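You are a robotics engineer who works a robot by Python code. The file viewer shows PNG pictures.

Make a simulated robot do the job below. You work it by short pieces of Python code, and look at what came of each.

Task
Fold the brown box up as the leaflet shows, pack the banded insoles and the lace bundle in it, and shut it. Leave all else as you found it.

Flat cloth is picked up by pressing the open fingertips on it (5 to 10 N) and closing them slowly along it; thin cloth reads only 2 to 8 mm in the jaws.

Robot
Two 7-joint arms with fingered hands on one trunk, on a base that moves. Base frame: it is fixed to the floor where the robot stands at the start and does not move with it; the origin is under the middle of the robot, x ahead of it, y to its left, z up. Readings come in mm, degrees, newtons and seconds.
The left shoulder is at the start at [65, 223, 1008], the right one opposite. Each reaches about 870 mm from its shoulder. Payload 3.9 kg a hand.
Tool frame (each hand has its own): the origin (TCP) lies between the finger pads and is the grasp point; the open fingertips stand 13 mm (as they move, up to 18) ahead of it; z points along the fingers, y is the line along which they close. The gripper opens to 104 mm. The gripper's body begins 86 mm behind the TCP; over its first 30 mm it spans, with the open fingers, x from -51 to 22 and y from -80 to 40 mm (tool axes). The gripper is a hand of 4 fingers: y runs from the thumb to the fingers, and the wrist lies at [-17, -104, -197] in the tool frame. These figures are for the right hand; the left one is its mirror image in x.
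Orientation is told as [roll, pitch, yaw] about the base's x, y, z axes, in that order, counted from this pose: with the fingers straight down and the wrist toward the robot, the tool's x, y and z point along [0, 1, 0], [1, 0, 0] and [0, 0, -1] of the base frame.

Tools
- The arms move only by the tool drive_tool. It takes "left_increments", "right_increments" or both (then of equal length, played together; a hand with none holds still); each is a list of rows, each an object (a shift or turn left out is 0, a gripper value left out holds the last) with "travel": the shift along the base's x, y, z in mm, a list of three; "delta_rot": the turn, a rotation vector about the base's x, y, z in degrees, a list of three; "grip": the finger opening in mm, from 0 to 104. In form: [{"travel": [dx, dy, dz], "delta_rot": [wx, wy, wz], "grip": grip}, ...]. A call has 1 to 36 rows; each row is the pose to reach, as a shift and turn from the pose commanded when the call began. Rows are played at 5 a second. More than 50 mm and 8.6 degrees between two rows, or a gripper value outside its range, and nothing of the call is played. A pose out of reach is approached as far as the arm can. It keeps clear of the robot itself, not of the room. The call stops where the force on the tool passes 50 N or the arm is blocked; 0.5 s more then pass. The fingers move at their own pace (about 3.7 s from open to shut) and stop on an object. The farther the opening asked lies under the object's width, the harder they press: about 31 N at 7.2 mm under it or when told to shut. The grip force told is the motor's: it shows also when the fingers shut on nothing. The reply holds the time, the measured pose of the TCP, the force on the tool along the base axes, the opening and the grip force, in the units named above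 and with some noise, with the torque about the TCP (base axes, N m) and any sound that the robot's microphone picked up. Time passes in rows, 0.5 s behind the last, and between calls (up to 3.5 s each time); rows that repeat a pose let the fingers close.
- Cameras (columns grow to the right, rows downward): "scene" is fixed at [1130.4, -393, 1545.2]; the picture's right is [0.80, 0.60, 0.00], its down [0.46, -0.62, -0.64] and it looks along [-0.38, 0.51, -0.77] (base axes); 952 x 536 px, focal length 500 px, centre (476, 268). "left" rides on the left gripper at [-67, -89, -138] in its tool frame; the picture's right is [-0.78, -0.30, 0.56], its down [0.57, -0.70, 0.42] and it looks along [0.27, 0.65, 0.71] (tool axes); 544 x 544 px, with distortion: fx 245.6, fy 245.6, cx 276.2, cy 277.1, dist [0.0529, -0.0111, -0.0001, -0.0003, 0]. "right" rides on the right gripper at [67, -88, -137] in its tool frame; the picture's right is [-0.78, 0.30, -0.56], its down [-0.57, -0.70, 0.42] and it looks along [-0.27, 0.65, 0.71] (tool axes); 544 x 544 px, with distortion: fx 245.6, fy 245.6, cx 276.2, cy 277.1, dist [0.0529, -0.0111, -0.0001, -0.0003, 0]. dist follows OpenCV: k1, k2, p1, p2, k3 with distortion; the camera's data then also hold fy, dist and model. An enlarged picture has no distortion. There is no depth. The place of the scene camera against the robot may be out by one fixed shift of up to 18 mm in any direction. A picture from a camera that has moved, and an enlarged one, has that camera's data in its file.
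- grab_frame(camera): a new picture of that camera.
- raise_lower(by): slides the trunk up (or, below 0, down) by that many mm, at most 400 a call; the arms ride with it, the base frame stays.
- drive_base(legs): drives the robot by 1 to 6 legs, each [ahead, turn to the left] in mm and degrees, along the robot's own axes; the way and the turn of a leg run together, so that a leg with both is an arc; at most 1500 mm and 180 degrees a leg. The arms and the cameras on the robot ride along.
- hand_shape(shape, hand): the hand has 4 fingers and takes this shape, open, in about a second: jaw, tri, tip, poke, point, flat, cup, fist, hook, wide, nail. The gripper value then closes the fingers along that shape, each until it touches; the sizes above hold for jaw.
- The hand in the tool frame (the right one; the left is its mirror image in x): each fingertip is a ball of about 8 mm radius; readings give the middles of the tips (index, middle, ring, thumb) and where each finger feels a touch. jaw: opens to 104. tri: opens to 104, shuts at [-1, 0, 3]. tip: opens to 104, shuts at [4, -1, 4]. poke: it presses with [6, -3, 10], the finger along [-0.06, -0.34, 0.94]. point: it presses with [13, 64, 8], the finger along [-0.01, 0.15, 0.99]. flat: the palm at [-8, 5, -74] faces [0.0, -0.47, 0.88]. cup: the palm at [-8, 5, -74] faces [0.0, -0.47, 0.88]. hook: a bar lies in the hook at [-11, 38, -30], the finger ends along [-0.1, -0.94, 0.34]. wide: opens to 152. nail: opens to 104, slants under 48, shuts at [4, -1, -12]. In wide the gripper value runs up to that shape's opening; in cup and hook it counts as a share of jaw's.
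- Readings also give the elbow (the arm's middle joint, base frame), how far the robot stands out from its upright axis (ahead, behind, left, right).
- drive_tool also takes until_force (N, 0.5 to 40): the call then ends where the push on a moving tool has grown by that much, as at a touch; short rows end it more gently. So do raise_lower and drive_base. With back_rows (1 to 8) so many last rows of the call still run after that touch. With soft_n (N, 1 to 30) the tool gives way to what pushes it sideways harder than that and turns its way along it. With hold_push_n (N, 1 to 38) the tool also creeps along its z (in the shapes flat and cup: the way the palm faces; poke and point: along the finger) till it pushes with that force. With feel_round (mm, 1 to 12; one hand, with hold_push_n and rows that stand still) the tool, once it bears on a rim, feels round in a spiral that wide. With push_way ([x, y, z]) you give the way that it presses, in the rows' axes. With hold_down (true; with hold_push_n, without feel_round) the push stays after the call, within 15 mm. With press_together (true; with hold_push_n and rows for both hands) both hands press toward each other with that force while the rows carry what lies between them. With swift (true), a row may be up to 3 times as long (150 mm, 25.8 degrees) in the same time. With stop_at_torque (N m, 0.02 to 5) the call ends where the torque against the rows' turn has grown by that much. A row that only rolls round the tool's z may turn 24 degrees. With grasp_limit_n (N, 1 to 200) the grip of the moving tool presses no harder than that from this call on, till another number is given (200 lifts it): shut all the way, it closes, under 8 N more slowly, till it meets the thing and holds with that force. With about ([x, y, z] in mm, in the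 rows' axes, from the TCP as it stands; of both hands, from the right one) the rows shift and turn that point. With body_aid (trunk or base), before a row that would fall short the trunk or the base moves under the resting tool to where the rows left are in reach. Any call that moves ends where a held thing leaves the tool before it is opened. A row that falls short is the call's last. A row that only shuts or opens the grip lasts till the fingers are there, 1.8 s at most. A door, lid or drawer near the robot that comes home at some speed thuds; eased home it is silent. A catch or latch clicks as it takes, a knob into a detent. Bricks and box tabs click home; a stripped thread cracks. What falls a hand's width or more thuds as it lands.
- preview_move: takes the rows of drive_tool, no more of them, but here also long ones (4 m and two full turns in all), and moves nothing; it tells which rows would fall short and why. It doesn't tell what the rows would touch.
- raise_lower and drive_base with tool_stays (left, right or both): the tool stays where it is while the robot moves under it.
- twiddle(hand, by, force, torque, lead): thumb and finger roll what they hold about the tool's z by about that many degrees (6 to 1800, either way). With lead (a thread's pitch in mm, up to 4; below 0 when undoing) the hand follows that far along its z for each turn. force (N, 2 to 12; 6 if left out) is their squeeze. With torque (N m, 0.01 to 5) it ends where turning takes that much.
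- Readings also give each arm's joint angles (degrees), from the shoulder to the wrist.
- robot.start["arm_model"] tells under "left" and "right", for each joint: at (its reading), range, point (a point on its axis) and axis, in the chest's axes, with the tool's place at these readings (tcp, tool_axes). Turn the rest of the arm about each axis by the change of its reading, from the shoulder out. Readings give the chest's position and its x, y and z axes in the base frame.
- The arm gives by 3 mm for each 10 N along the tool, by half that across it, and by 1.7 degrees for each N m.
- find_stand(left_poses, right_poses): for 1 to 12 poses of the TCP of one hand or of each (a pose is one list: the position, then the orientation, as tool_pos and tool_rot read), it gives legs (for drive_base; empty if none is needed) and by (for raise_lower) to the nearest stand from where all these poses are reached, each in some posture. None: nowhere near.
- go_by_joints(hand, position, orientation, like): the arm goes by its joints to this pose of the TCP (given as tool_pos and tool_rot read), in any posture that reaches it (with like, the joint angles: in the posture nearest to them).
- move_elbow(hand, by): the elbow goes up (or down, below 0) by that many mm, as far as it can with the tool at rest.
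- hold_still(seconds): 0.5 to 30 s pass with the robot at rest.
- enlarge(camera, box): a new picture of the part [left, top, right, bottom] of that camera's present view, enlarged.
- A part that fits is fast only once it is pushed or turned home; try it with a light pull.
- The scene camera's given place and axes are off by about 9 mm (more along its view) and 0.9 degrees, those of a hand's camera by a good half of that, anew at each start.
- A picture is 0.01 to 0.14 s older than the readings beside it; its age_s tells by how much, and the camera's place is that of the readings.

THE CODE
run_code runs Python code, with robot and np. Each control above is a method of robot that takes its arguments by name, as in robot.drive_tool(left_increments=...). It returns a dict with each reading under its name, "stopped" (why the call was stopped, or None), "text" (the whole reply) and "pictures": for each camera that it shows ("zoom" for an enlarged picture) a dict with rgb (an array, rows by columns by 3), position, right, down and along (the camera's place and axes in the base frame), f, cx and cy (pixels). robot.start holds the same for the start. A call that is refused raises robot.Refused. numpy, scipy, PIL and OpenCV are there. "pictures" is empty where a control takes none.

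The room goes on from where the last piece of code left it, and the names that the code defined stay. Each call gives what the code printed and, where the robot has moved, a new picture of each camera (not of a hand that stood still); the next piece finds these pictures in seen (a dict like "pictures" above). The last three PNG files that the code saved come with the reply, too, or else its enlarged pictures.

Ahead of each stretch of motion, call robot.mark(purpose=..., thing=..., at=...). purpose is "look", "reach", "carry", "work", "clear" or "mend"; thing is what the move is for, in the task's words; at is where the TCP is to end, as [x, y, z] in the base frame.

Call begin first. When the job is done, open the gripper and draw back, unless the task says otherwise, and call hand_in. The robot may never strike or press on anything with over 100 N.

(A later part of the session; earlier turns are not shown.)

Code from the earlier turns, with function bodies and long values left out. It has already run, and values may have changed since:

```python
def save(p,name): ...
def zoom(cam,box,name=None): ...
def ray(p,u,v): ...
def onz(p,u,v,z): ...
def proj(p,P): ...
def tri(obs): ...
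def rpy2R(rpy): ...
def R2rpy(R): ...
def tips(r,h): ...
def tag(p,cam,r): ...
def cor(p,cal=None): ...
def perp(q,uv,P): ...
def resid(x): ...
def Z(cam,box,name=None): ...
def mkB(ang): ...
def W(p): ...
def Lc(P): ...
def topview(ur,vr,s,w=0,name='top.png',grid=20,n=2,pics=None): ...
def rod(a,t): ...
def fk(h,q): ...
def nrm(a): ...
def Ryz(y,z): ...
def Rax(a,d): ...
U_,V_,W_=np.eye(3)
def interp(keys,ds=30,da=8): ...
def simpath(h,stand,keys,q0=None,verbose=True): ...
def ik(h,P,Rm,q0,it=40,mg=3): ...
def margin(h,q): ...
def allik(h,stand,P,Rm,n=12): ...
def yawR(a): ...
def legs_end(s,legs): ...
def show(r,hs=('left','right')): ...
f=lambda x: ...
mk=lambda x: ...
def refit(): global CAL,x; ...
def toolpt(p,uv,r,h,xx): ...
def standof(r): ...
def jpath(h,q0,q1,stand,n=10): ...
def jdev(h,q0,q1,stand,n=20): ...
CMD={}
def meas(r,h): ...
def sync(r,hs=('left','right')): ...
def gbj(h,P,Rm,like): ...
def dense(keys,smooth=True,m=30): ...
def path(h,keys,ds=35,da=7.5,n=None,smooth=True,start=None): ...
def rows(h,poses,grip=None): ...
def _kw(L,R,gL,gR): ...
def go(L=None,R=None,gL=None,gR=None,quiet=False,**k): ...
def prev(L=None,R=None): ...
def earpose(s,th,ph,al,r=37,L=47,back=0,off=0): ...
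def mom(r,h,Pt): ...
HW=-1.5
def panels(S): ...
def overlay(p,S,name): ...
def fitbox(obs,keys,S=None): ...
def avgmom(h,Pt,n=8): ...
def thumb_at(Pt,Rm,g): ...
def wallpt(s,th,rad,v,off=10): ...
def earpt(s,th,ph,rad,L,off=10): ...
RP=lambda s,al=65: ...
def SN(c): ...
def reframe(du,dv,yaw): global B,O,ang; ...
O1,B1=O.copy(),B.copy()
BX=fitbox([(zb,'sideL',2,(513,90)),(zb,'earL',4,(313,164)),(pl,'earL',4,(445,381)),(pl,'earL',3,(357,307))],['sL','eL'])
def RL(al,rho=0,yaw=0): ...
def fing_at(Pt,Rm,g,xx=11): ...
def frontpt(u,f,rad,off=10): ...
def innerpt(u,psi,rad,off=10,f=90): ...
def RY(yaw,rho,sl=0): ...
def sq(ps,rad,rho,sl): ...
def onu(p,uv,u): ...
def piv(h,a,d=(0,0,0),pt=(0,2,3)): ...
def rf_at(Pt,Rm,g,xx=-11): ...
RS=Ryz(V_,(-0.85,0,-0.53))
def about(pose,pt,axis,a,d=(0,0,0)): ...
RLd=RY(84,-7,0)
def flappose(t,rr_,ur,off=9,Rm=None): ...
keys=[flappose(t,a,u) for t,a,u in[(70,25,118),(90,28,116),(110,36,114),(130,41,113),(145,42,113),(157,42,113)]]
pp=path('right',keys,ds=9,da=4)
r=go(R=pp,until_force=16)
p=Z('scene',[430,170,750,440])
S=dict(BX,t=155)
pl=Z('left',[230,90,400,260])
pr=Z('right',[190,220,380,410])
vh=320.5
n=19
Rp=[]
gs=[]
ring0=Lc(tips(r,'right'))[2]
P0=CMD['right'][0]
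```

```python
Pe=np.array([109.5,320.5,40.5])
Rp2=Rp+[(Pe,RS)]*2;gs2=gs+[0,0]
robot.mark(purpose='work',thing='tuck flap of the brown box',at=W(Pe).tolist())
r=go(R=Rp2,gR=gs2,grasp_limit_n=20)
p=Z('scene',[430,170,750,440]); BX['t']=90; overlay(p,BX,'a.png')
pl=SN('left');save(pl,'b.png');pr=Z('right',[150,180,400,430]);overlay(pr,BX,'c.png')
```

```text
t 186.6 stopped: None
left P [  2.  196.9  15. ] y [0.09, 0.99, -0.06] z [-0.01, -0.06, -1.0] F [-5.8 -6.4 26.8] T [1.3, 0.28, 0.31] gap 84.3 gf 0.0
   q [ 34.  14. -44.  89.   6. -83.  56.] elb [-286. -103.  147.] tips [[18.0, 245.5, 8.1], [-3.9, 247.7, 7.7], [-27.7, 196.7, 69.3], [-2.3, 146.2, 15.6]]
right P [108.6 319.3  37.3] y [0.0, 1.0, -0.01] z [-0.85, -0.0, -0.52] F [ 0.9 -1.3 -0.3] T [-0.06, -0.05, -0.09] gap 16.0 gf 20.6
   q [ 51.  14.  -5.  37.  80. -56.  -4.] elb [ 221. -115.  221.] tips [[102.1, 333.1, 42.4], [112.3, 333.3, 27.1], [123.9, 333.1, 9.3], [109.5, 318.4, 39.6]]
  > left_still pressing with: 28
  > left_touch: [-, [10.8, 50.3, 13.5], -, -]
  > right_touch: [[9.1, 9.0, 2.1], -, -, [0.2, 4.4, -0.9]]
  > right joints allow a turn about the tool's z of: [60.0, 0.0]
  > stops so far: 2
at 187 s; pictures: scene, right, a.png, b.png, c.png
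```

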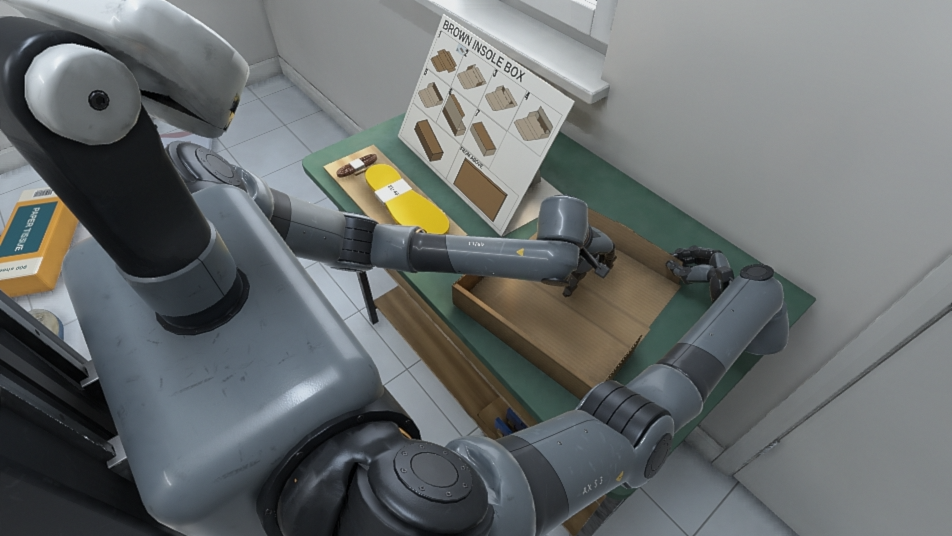

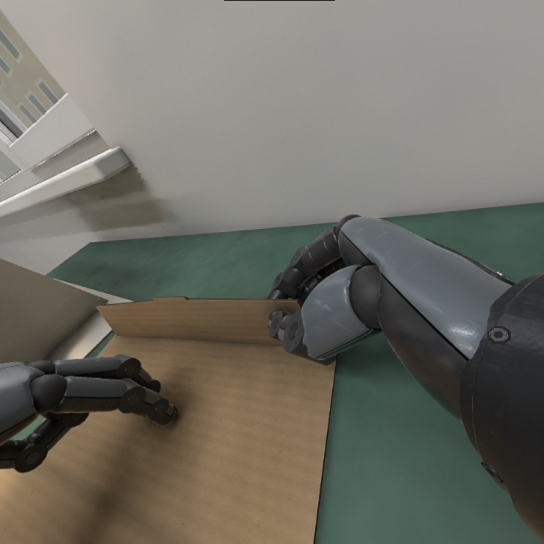

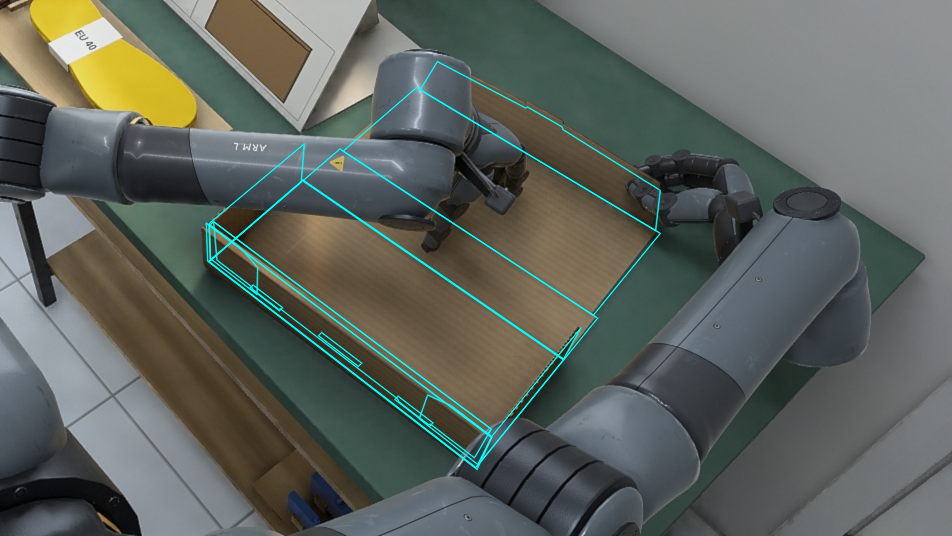

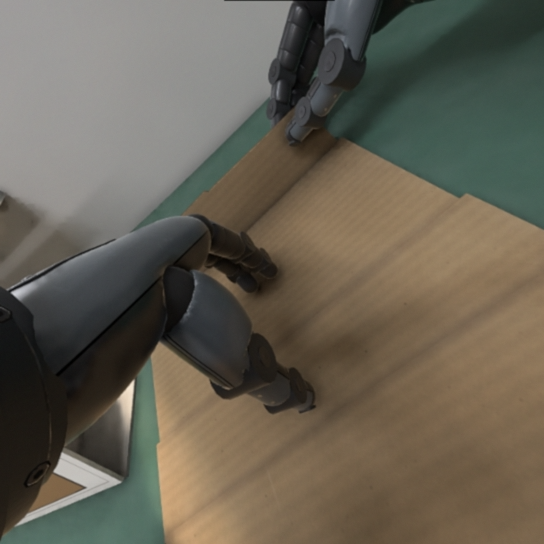

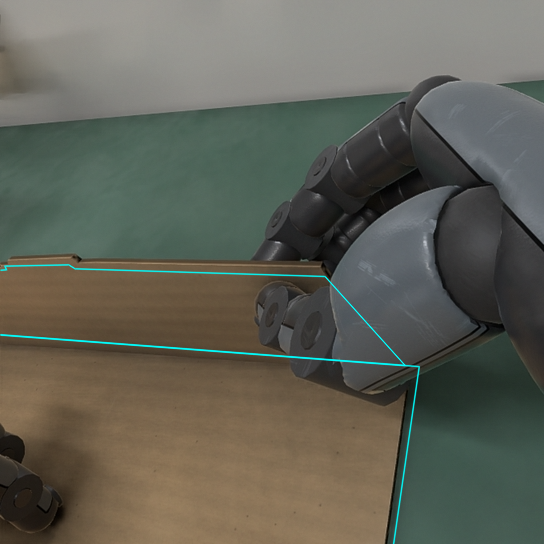

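```python
Pm,_=meas(r,'left');CMD['left']=(Pm+[1,1,-11],RLd)
RL0=RY(84,0,0)
Lp=path('left',[(np.array([4,185,36.]),RLd),(np.array([9,85,36.]),RL0),(np.array([10,68,18.]),RL0)],ds=22,da=5)
print(len(Lp));prev(L=Lp)
arc=lambda a,P=Pe+[0,-1,-3]:about((P,RS),np.array([0,133.5,HW]),U_,a)
q=simpath('right',standof(r),[arc(a) for a in(15,30,45,60,75,90,100,110)],q0=r['right_joint angles'])
print(robot.start['arm_model']['right'])
```

```text
9
every row is in reach
left fingertips at the last pose, as now bent (base frame): [[987.0, 116.0, 772.0], [966.0, 120.0, 772.0], [935.0, 68.0, 829.0], [956.0, 19.0, 773.0]]
r [110. 303.  84.] q [ 38.  15.  -3.  63.  80. -52.  -7.] err 0 0 max 0 elb [ 235. -169.  170.] wr [285. 179. 144.]
r [110. 275. 125.] q [ 28.  14.   0.  79.  85. -50. -18.] err 0 0 max 0 elb [ 235. -209.  139.] wr [285. 140. 151.]
r [110. 237. 158.] q [ 20.  11.   5.  90.  94. -51. -33.] err 0 0 max 0 elb [ 225. -246.  116.] wr [285. 100. 147.]
r [110. 193. 179.] q [ 13.   8.   9.  97. 104. -56. -51.] err 0 0 max 0 elb [ 207. -279.   99.] wr [285.  63. 134.]
r [110. 144. 188.] q [  8.   3.  14. 100. 115. -65. -68.] err 0 0 max 0 elb [ 185. -307.   89.] wr [285.  30. 111.]
r [110.  95. 184.] q [  3.  -0.  17.  99. 125. -77. -84.] err 0 0 max 0 elb [ 169. -327.   84.] wr [285.   5.  80.]
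r [110.  63. 175.] q [  2.  -1.  18.  97. 130. -86. -94.] err 0 0 max 0 elb [ 164. -336.   82.] wr [285.  -7.  56.]
r [110.  33. 160.] q [   1.    0.   18.   93.  136.  -95. -104.] err 0 0 max 0 elb [ 168. -343.   82.] wr [285. -15.  31.]
{'at': [83.13, 56.02, -51.41, 110.5, -112.59, 94.92, -112.66], 'range': [[-66.0, 170.0], [-23.0, 147.0], [-147.0, 147.0], [2.0, 144.0], [-164.0, 164.0], [-115.0, 115.0], [-172.0, 172.0]], 'point': [[69.9, -153.6, 0.1], [90.3, -217.8, 17.3], [157.3, -272.2, 25.7], [330.6, -376.7, 55.8], [385.8, -286.2, 94.9], [399.5, -49.4, 130.1], [432.6, -49.3, 86.2]], 'axis': [[0.0, -0.9554, 0.2954], [-0.1194, -0.2933, -0.9485], [0.7734, -0.6266, 0.0964], [-0.295, -0.2211, 0.9296], [0.2548, 0.9194, 0.2995], [-0.7369, 0.3852, -0.5555], [0.602, 0.0, -0.7985]], 'slides': [False, False, False, False, False, False, False], 'tcp': [504.0, -32.5, -66.4], 'tool_axes': [[-0.0001, 1.0, 0.0], [1.0, 0.0001, 0.0002], [0.0002, 0.0, -1.0]]}
at 187 s; pictures: scene
```

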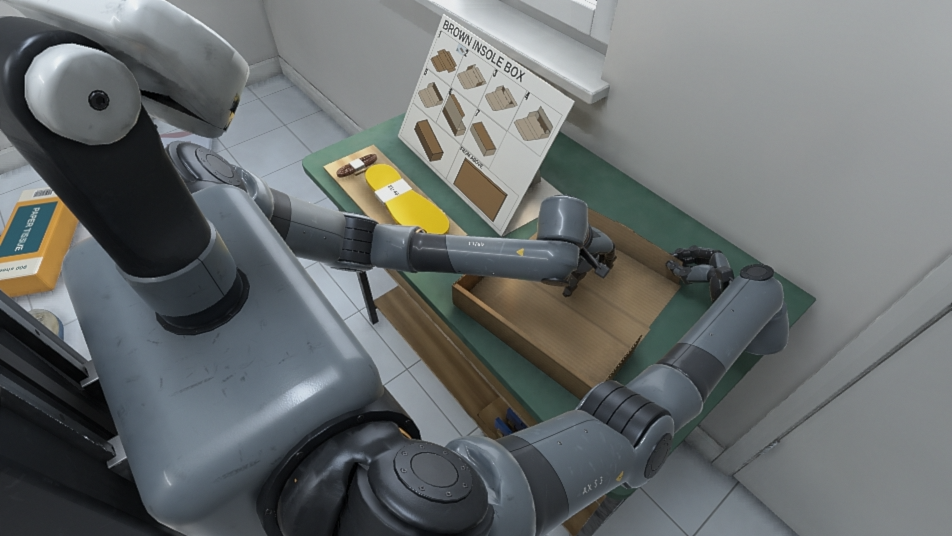

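```python
Lp=path('left',[(np.array([4,188,36.]),RLd),(np.array([9,92,36.]),RL0),(np.array([10,75,17.]),RL0)],n=15)
gl=list(np.linspace(84,24,13)[1:])
robot.mark(purpose='reach',thing='floor of the brown box',at=W([10,75,12]).tolist())
r=go(L=Lp,gL=gl)
sync(r,('left',))
p=Z('scene',[430,170,750,440]); BX['t']=82; overlay(p,BX,'a.png')
```

```text
t 190.1 stopped: None
left P [ 9.  74.5 12.5] y [0.1, 1.0, 0.0] z [0.01, 0.0, -1.0] F [ 0.1 -0.1  3.2] T [-0.03, 0.01, 0.03] gap 23.6 gf 0.0
   q [ 20.  17. -55. 111.  -8. -91.  65.] elb [-319. -171.  110.] tips [[20.2, 93.5, 8.9], [-0.4, 95.8, 8.7], [-21.5, 70.9, 66.3], [7.7, 55.4, 9.4]]
right P [110.  323.6  35.9] y [0.0, 1.0, -0.02] z [-0.85, -0.01, -0.52] F [ 0.8 -0.8  2.1] T [-0.05, -0.02, -0.09] gap 8.9 gf 20.1
   q [ 52.  14.  -5.  37.  80. -56.  -4.] elb [ 221. -110.  223.] tips [[101.7, 337.0, 39.9], [113.4, 335.8, 24.8], [124.3, 332.8, 9.5], [109.1, 323.9, 37.3]]
  > left_touch: [[-12.6, 20.7, 12.6], -, -, [-3.7, -21.5, 12.9]]
  > right_touch: [[8.8, 10.2, 2.5], [-10.5, 6.3, 1.7], -, [1.3, 5.0, 0.2]]
  > left joints allow a turn about the tool's z of: [260.0, -50.0]
  > stops so far: 2
at 190 s; pictures: scene, right, left, a.png
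```

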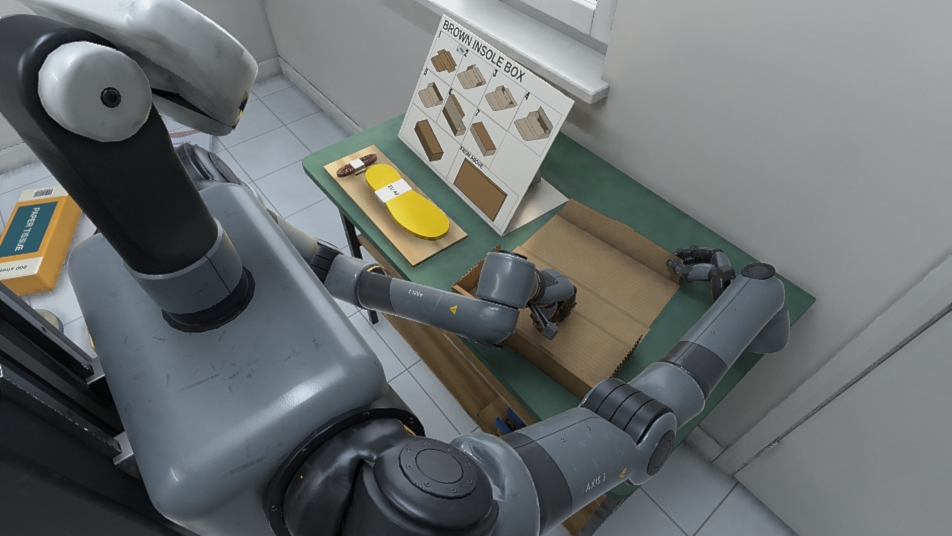

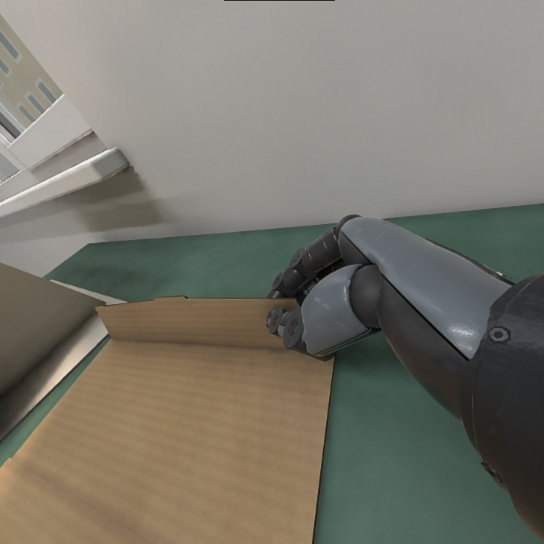

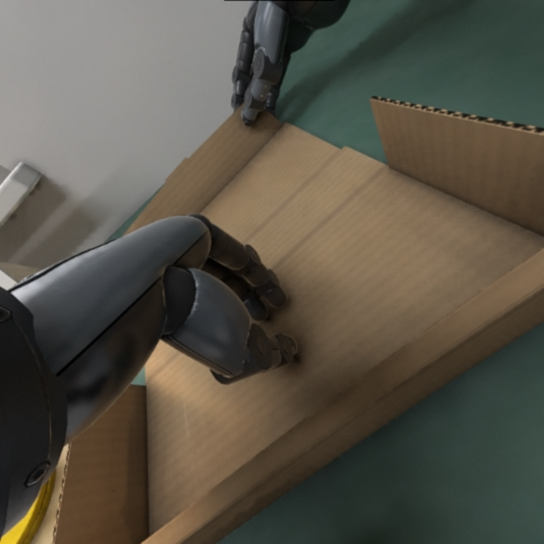

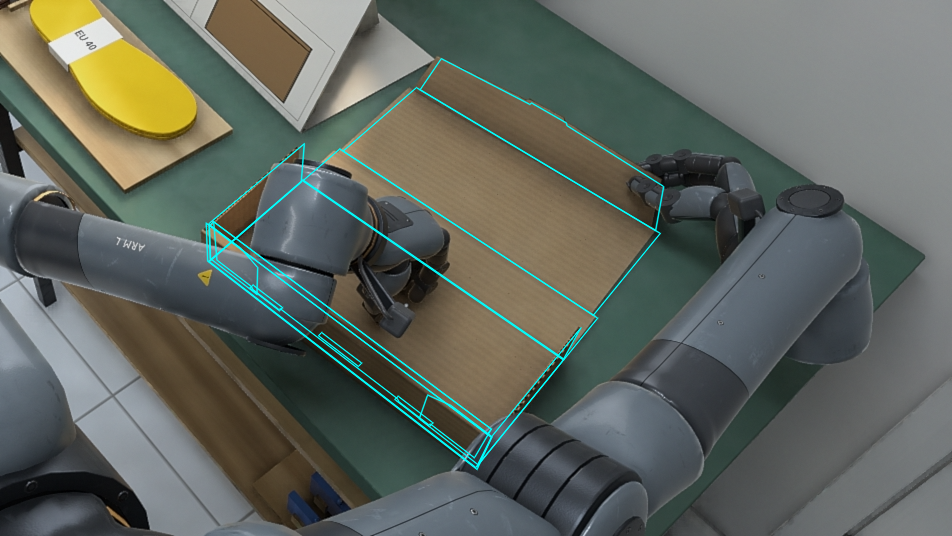

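```python
robot.mark(purpose='work',thing='floor of the brown box',at=W([9,75,12]).tolist())
r=go(L=[CMD['left']]*4,hold_push_n=22,hold_down=True)
pa=Z('scene',[430,170,750,440]); overlay(pa,BX,'a.png')
pl=Z('left',[220,50,440,270]);overlay(pl,BX,'b.png')
pl2=Z('left',[20,324,240,544]);overlay(pl2,BX,'c.png')
```

```text
t 191.2 stopped: None
left P [10.9 75.1 12.5] y [0.1, 1.0, 0.0] z [0.01, 0.0, -1.0] F [-1.  -0.6 23.9] T [-0.52, -0.02, -0.03] gap 24.7 gf 0.1
   q [ 20.  16. -55. 110.  -8. -90.  65.] elb [-320. -171.  106.] tips [[22.2, 94.1, 9.0], [1.5, 96.4, 8.6], [-19.9, 71.5, 66.1], [7.4, 55.2, 9.4]]
right P [109.1 321.6  35.7] y [0.0, 1.0, -0.02] z [-0.85, -0.01, -0.52] F [1.5 0.7 3.8] T [-0.01, -0.04, -0.05] gap 8.4 gf 20.1
   q [ 52.  14.  -5.  37.  80. -56.  -4.] elb [ 222. -112.  225.] tips [[100.7, 335.0, 39.7], [112.5, 333.8, 24.6], [123.8, 331.3, 9.6], [108.2, 321.9, 37.1]]
  > left_mean force: [-0.74, 0.07, 17.37]
  > left_still pressing with: 22
  > left_touch: [[-13.1, 20.3, 12.4], -, -, [-2.9, -21.6, 13.2]]
  > right_mean force: [1.0, -0.23, 2.49]
  > right_touch: [[8.8, 9.7, 2.2], [-10.0, 5.5, 1.4], [-29.2, 3.1, -0.6], [1.1, 5.1, -0.8]]
  > left joints allow a turn about the tool's z of: [260.0, -50.0]
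  > stops so far: 2
at 191 s; pictures: scene, a.png, b.png, c.png
```

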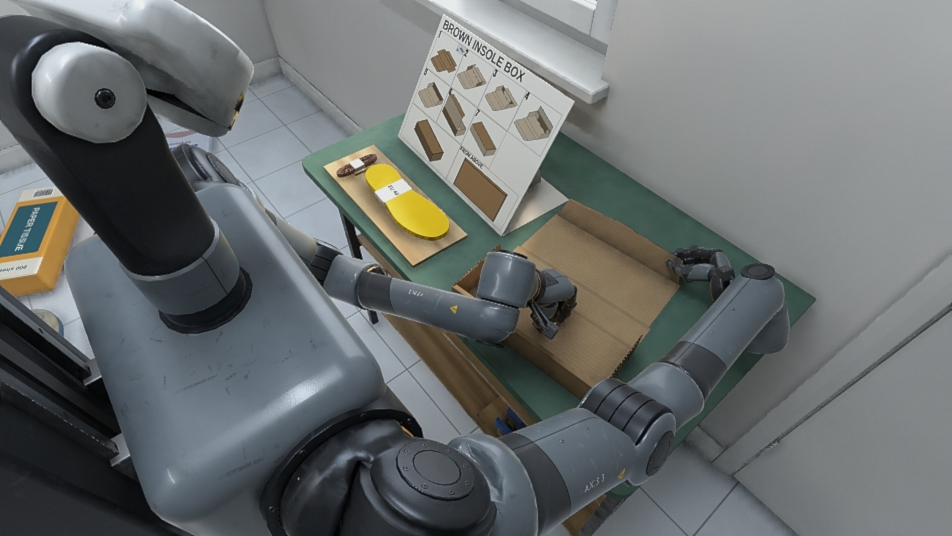

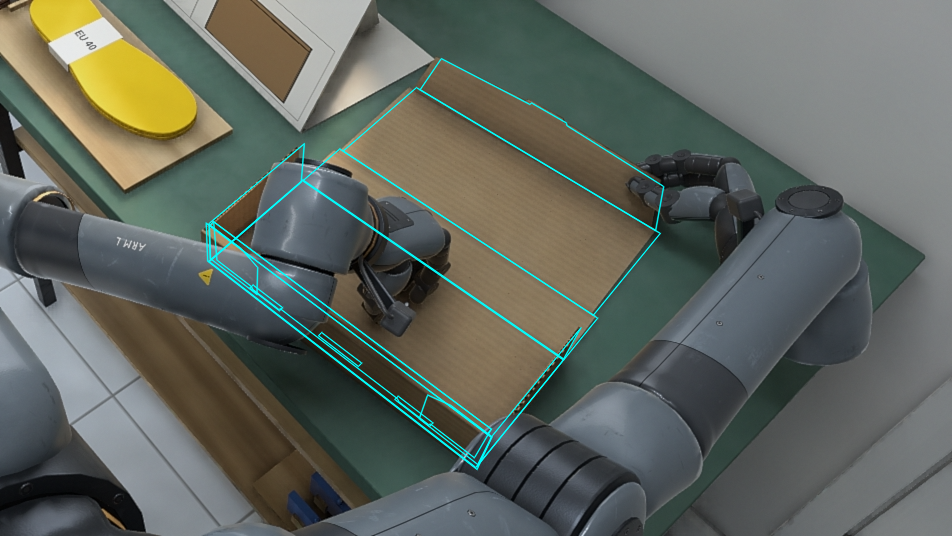

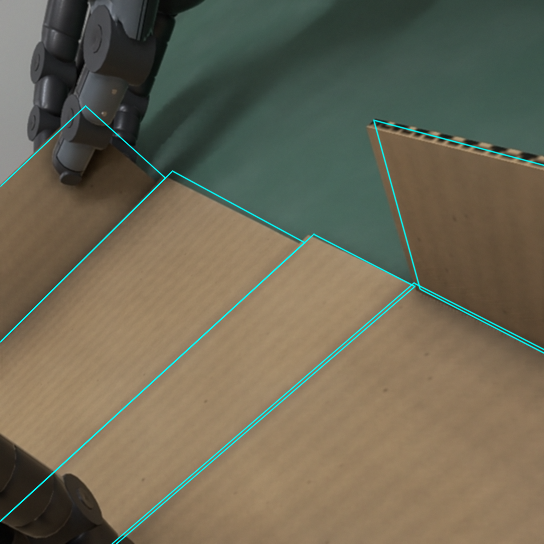

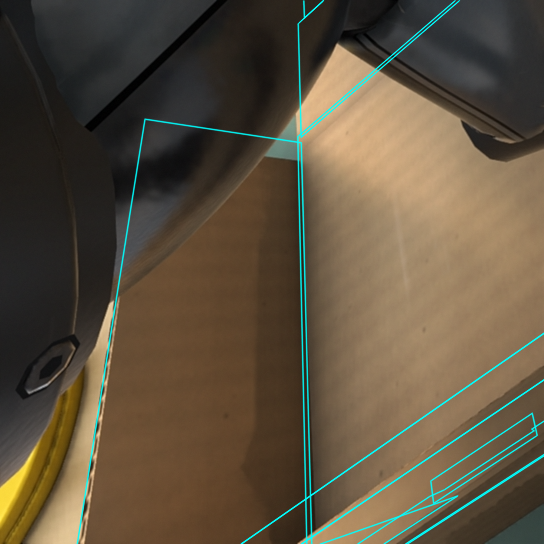

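```python
reframe(-1,-1,0.7)
sync(r,('right',));PR0=CMD['right'][0].copy();RR0=CMD['right'][1].copy()
HB=np.array([0,135.5,HW])
def arcp(a,sh=1.5):
    d=PR0+[0,0,1.5]-HB;d[1]-=sh*min(a/20,1)
    return HB+Rax(U_,a)@d,Rax(U_,a if a<60 else 60+(a-60)*0.8)@RR0
full=path('right',[arcp(a) for a in range(5,91,5)],ds=16,da=6);print(len(full));prev(R=full)
Rp=path('right',[arcp(a) for a in range(5,66,5)],ds=16,da=6)
robot.mark(purpose='work',thing='back wall and lid of the brown box',at=W(arcp(90)[0]).tolist())
r=go(R=Rp)
pa=Z('scene',[430,170,750,440]); overlay(pa,dict(BX,b=60,l=7),'a.png')
pl=SN('left');overlay(pl,dict(BX,b=60,l=7),'b.png')
```

```text
20
every row is in reach
right fingertips at the last pose, as now bent (base frame): [[1064.0, 87.0, 958.0], [1077.0, 101.0, 954.0], [1089.0, 115.0, 950.0], [1072.0, 87.0, 944.0]]
t 194.7 stopped: None
left P [12.7 75.9 12.1] y [0.11, 0.99, 0.0] z [0.01, 0.0, -1.0] F [-1.7 -2.1 20.6] T [-0.31, -0.06, -0.02] gap 26.5 gf 18.5
   q [ 20.  17. -55. 111.  -8. -90.  65.] elb [-322. -167.  110.] tips [[24.2, 94.7, 8.5], [3.4, 95.1, 9.9], [-19.4, 73.1, 67.5], [10.7, 56.3, 10.9]]
right P [115.6 177.1 179.8] y [0.01, 0.45, 0.89] z [-0.85, 0.48, -0.23] F [3.2 2.6 1.5] T [0.07, 0.04, -0.01] gap 7.3 gf 19.9
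   q [ 10.  13.   6.  98. 115. -53. -57.] elb [ 230. -295.  102.] tips [[108.7, 178.5, 193.4], [118.4, 193.0, 185.7], [131.2, 205.3, 178.9], [114.6, 176.1, 178.3]]
  > left_still pressing with: 22
  > left_touch: [[-12.5, 19.8, 12.1], -, -, [-2.9, -23.6, 12.7]]
  > right_touch: [[8.0, 7.7, 3.4], [-10.9, 6.1, 2.8], [-29.9, 6.4, -0.2], [1.1, 5.3, 0.2]]
  > right joints allow a turn about the tool's z of: [30.0, -140.0]
  > stops so far: 2
at 195 s; pictures: scene, right, a.png, b.png
```

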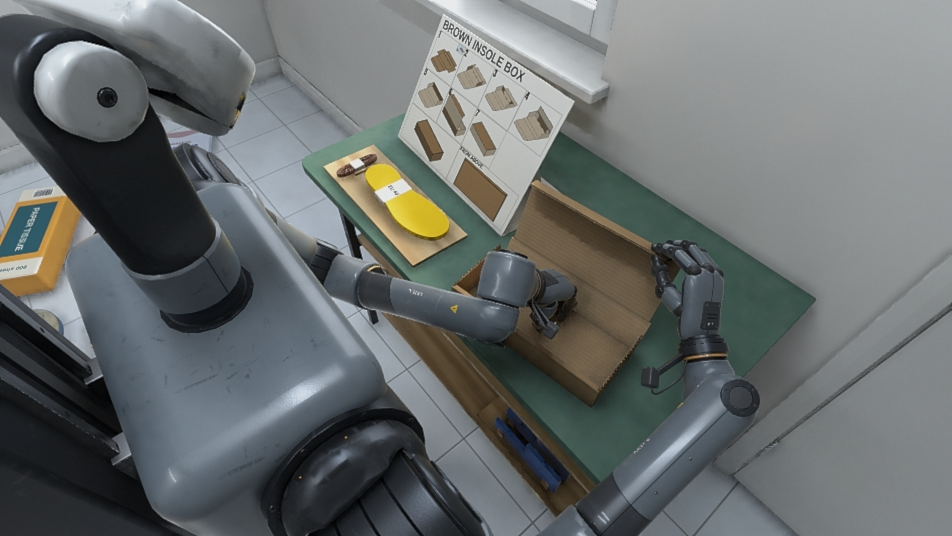

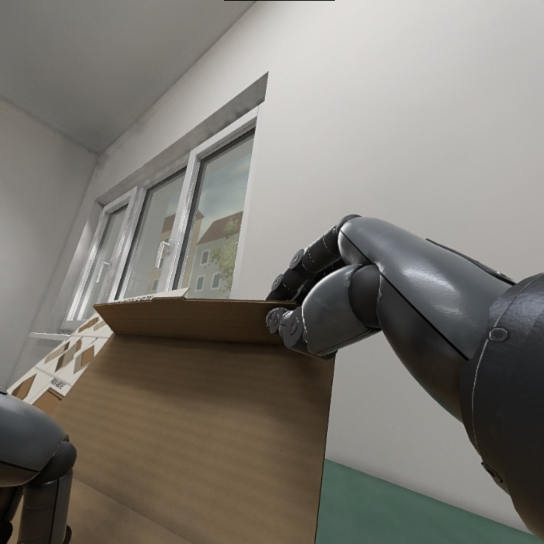

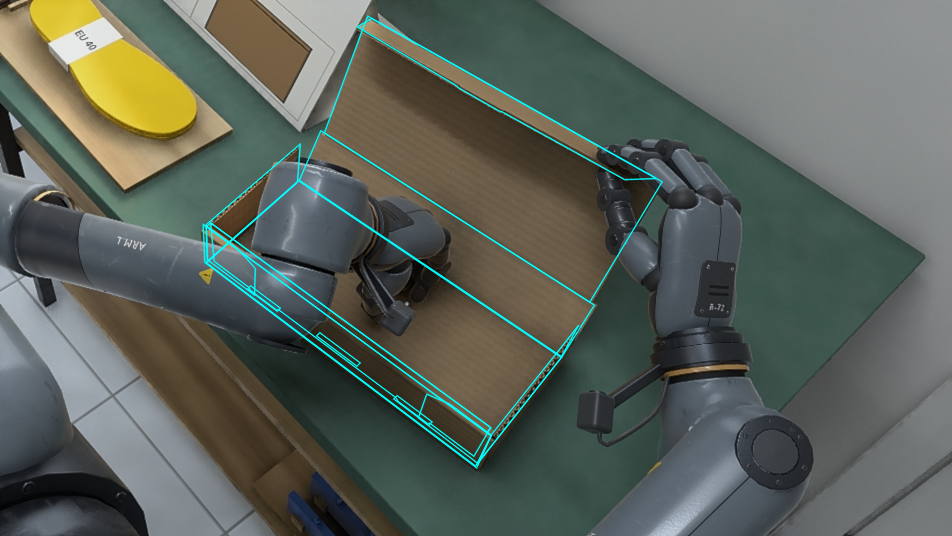

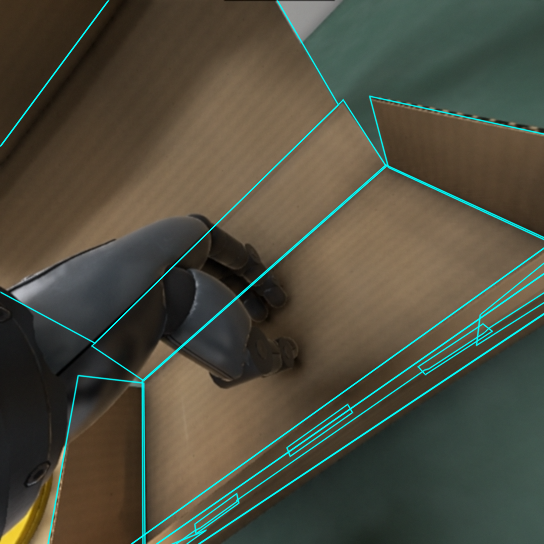

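```python
Rp=path('right',[arcp(a) for a in (70,75,80,85,90,93)],ds=14,da=5)
r=go(R=Rp)
S=dict(BX,b=87,l=9,t=77)
pa=Z('scene',[430,170,750,440]); overlay(pa,S,'a.png')
pl=SN('left');overlay(pl,S,'b.png')
```

```text
t 195.9 stopped: stopped in row 2 (left hand): the held thing left the tool; the commanded pose is now the measured one
left P [13.4 79.2 12.7] y [0.11, 0.99, 0.02] z [0.02, 0.02, -1.0] F [ 1.1  5.  26.8] T [-0.27, -0.05, 0.1] gap 23.0 gf 0.0
   q [ 19.  17. -55. 110.  -9. -90.  66.] elb [-321. -165.  106.] tips [[25.6, 104.6, 8.1], [5.9, 102.2, 8.4], [-18.3, 74.2, 65.7], [12.9, 60.6, 9.0]]
right P [115.5 167.8 183.8] y [0.01, 0.41, 0.91] z [-0.85, 0.49, -0.21] F [0.7 1.5 2.1] T [0.03, 0.06, -0.08] gap 8.0 gf 19.8
   q [  9.  12.   7.  99. 116. -55. -59.] elb [ 226. -300.   97.] tips [[108.5, 168.6, 197.4], [118.3, 183.5, 190.4], [131.1, 196.0, 184.1], [115.2, 165.1, 184.3]]
  > left_still pressing with: 22
  > left_touch: [[-11.4, 29.6, 14.4], [16.3, 19.3, 12.3], -, [-4.7, -21.0, 13.2]]
  > right_touch: [[8.0, 8.9, 4.1], [-10.7, 7.1, 3.1], [-30.0, 6.4, 0.9], [1.1, 5.2, -0.1]]
  > right joints allow a turn about the tool's z of: [30.0, -140.0]
  > stops so far: 2
  > stopped in row 2 (left hand): the held thing left the tool; the commanded pose is now the measured one
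at 196 s; pictures: scene, right, left, a.png, b.png
```

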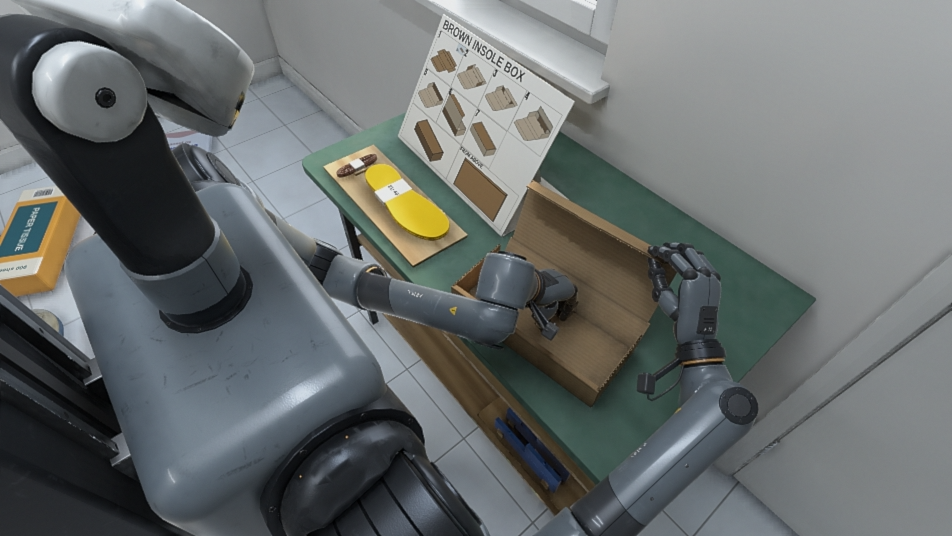

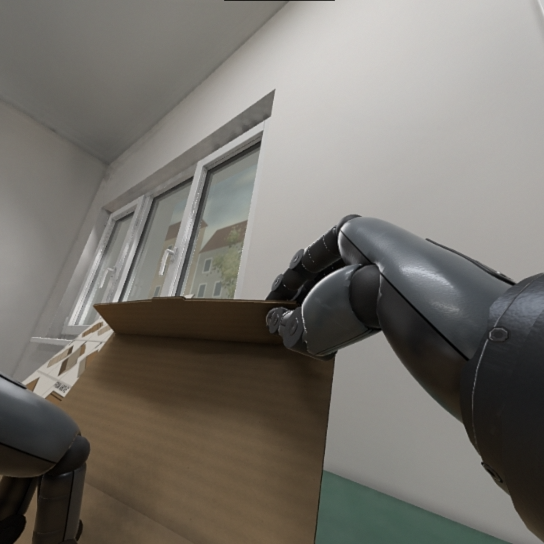

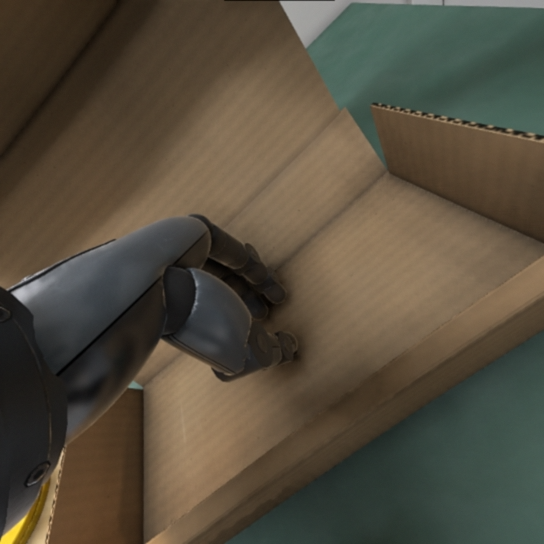

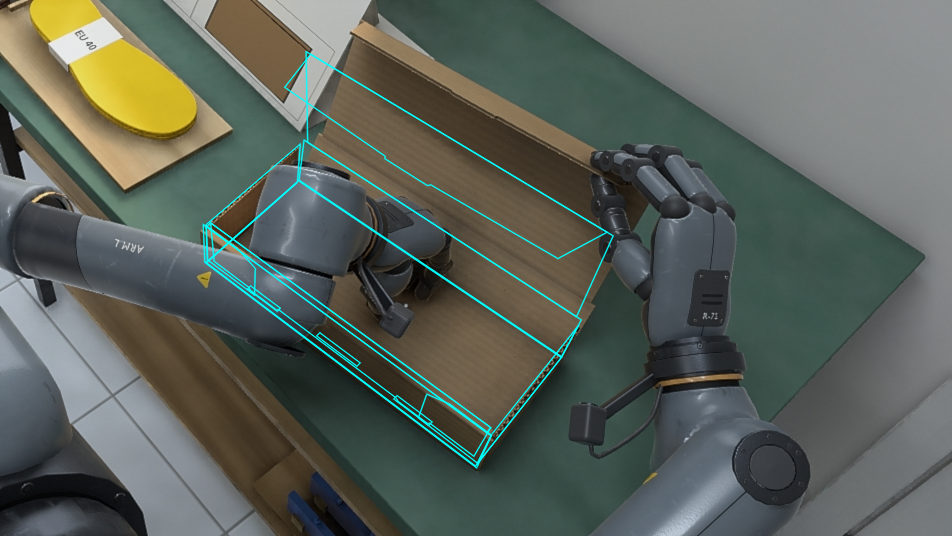

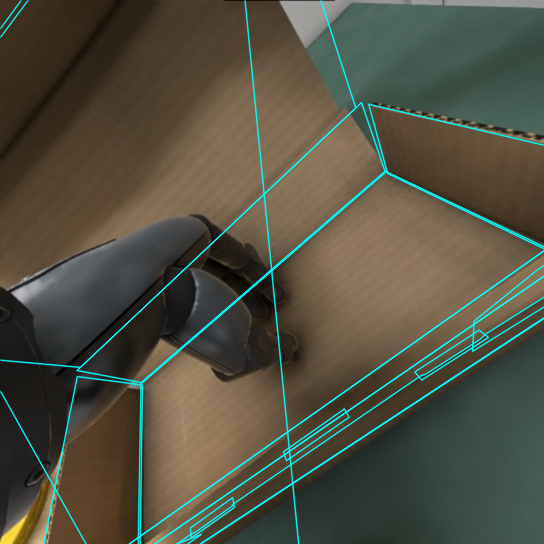

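```python
Rp=path('right',[arcp(a) for a in (75,80,85,90)],ds=14,da=5)
r=go(R=Rp)
S=dict(BX,b=84,l=9,t=77)
pa=Z('scene',[430,170,750,440]); overlay(pa,S,'a.png')
pl=SN('left');overlay(pl,S,'b.png')
```

```text
t 197.8 stopped: None
left P [12.8 76.2 11.9] y [0.11, 0.99, 0.0] z [0.01, 0.0, -1.0] F [ 1.1 -0.9 21.6] T [-0.46, -0.03, -0.01] gap 28.1 gf 0.1
   q [ 20.  16. -55. 110.  -8. -90.  65.] elb [-318. -164.  110.] tips [[23.3, 96.2, 8.9], [4.2, 96.2, 8.7], [-18.5, 72.0, 65.2], [8.5, 50.9, 8.3]]
right P [113.6  97.7 182.7] y [0.02, 0.12, 0.99] z [-0.85, 0.52, -0.05] F [1.3 1.3 2.8] T [0.07, -0.0, -0.06] gap 8.0 gf 20.4
   q [  0.  12.   8. 101. 134. -66. -83.] elb [ 220. -348.   88.] tips [[106.8, 94.2, 196.0], [115.8, 110.7, 195.3], [128.0, 126.8, 192.4], [113.9, 95.5, 181.8]]
  > left_still pressing with: 22
  > left_touch: [[-12.9, 21.8, 12.5], [11.8, 55.6, -29.7], -, [-3.6, -30.2, 12.3]]
  > right_touch: [[8.1, 8.2, 4.3], [-11.5, 8.4, 2.8], [-30.2, 7.3, 1.4], [-0.2, 5.1, 0.1]]
  > right joints allow a turn about the tool's z of: [100.0, -130.0]
  > stops so far: 2
at 198 s; pictures: scene, right, left, a.png, b.png
```

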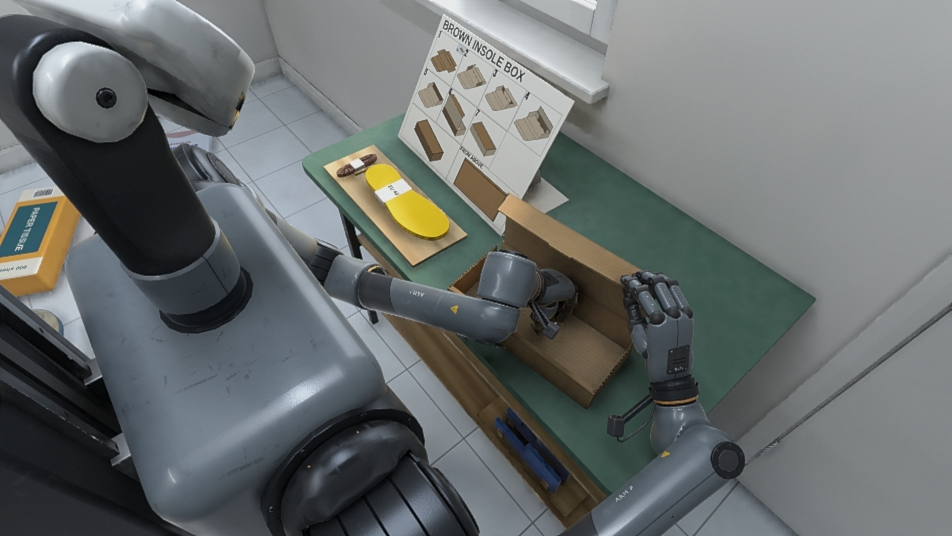

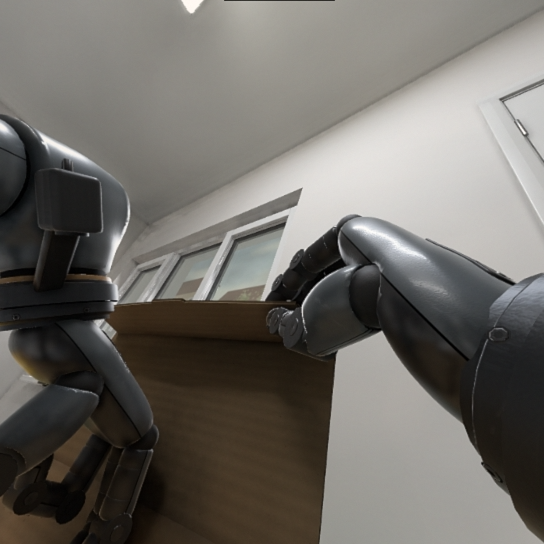

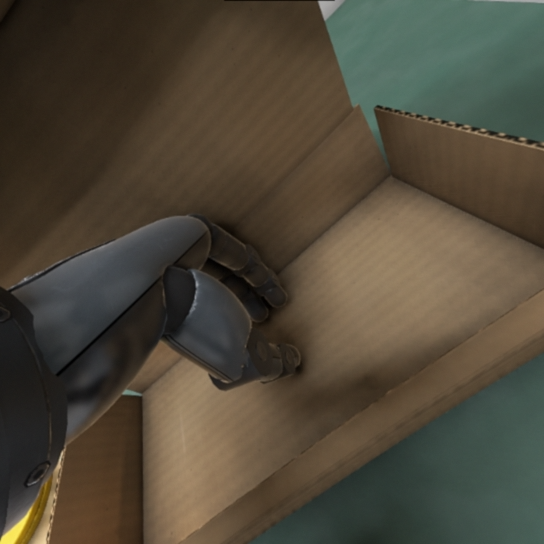

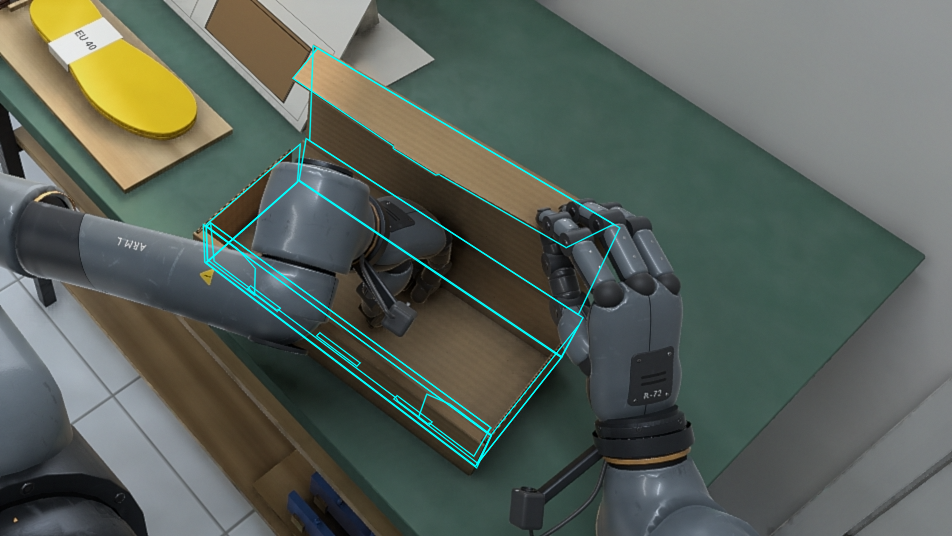

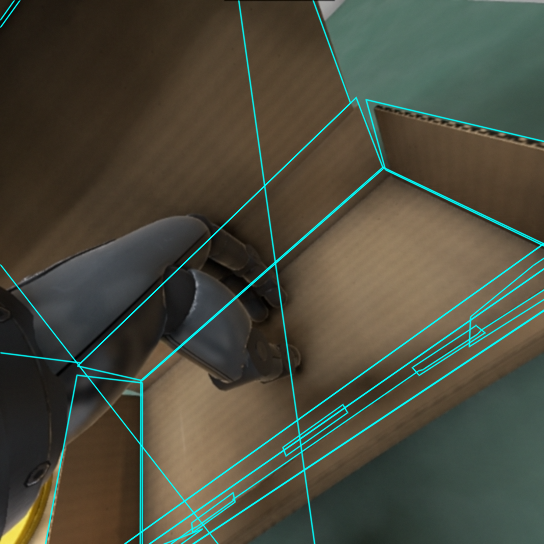

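```python
reframe(-1,-7,0)
Pc,Rc_=CMD['right']
def back(d): return HB+Rax(U_,-d)@(Pc-HB),Rax(U_,-d*0.87)@Rc_
Rp=path('right',[back(d) for d in (7,14,21,28,35)],ds=16,da=5)
robot.mark(purpose='work',thing='lid of the brown box',at=W(Rp[-1][0]).tolist())
r=go(R=Rp)
S=dict(BX,b=50,l=5,t=82)
pa=Z('scene',[430,170,750,440]); overlay(pa,S,'a.png')
pl=SN('left');overlay(pl,S,'b.png')
pg=Z('scene',[315,135,475,275],'c.png')
```

```text
t 200.1 stopped: None
left P [12.8 79.6 13.1] y [0.12, 0.99, -0.01] z [0.01, -0.01, -1.0] F [-2.2 -7.  22.8] T [-0.58, 0.04, -0.11] gap 24.6 gf 0.1
   q [ 19.  16. -55. 111.  -8. -90.  65.] elb [-316. -156.  108.] tips [[23.9, 98.7, 9.5], [3.4, 100.1, 9.2], [-18.5, 76.2, 66.4], [10.0, 57.8, 10.1]]
right P [114.3 213.2 166. ] y [0.02, 0.6, 0.8] z [-0.85, 0.43, -0.31] F [-0.5  1.1 -0.3] T [-0.02, 0.01, -0.06] gap 8.0 gf 19.9
   q [ 15.  25.  -5.  94. 120. -41. -49.] elb [ 284. -271.  125.] tips [[107.5, 217.0, 179.2], [117.8, 229.6, 169.5], [129.1, 241.8, 160.6], [113.9, 210.0, 167.2]]
  > left_still pressing with: 22
  > left_touch: [-, [15.8, 17.0, 12.6], -, [-2.5, -26.4, 12.8]]
  > right_touch: [[8.0, 7.6, 4.0], [-11.5, 7.1, 3.1], -, [0.6, 5.4, -0.6]]
  > right joints allow a turn about the tool's z of: [20.0, -140.0]
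  > stops so far: 2
at 200 s; pictures: scene, right, left, a.png, b.png, c.png
```

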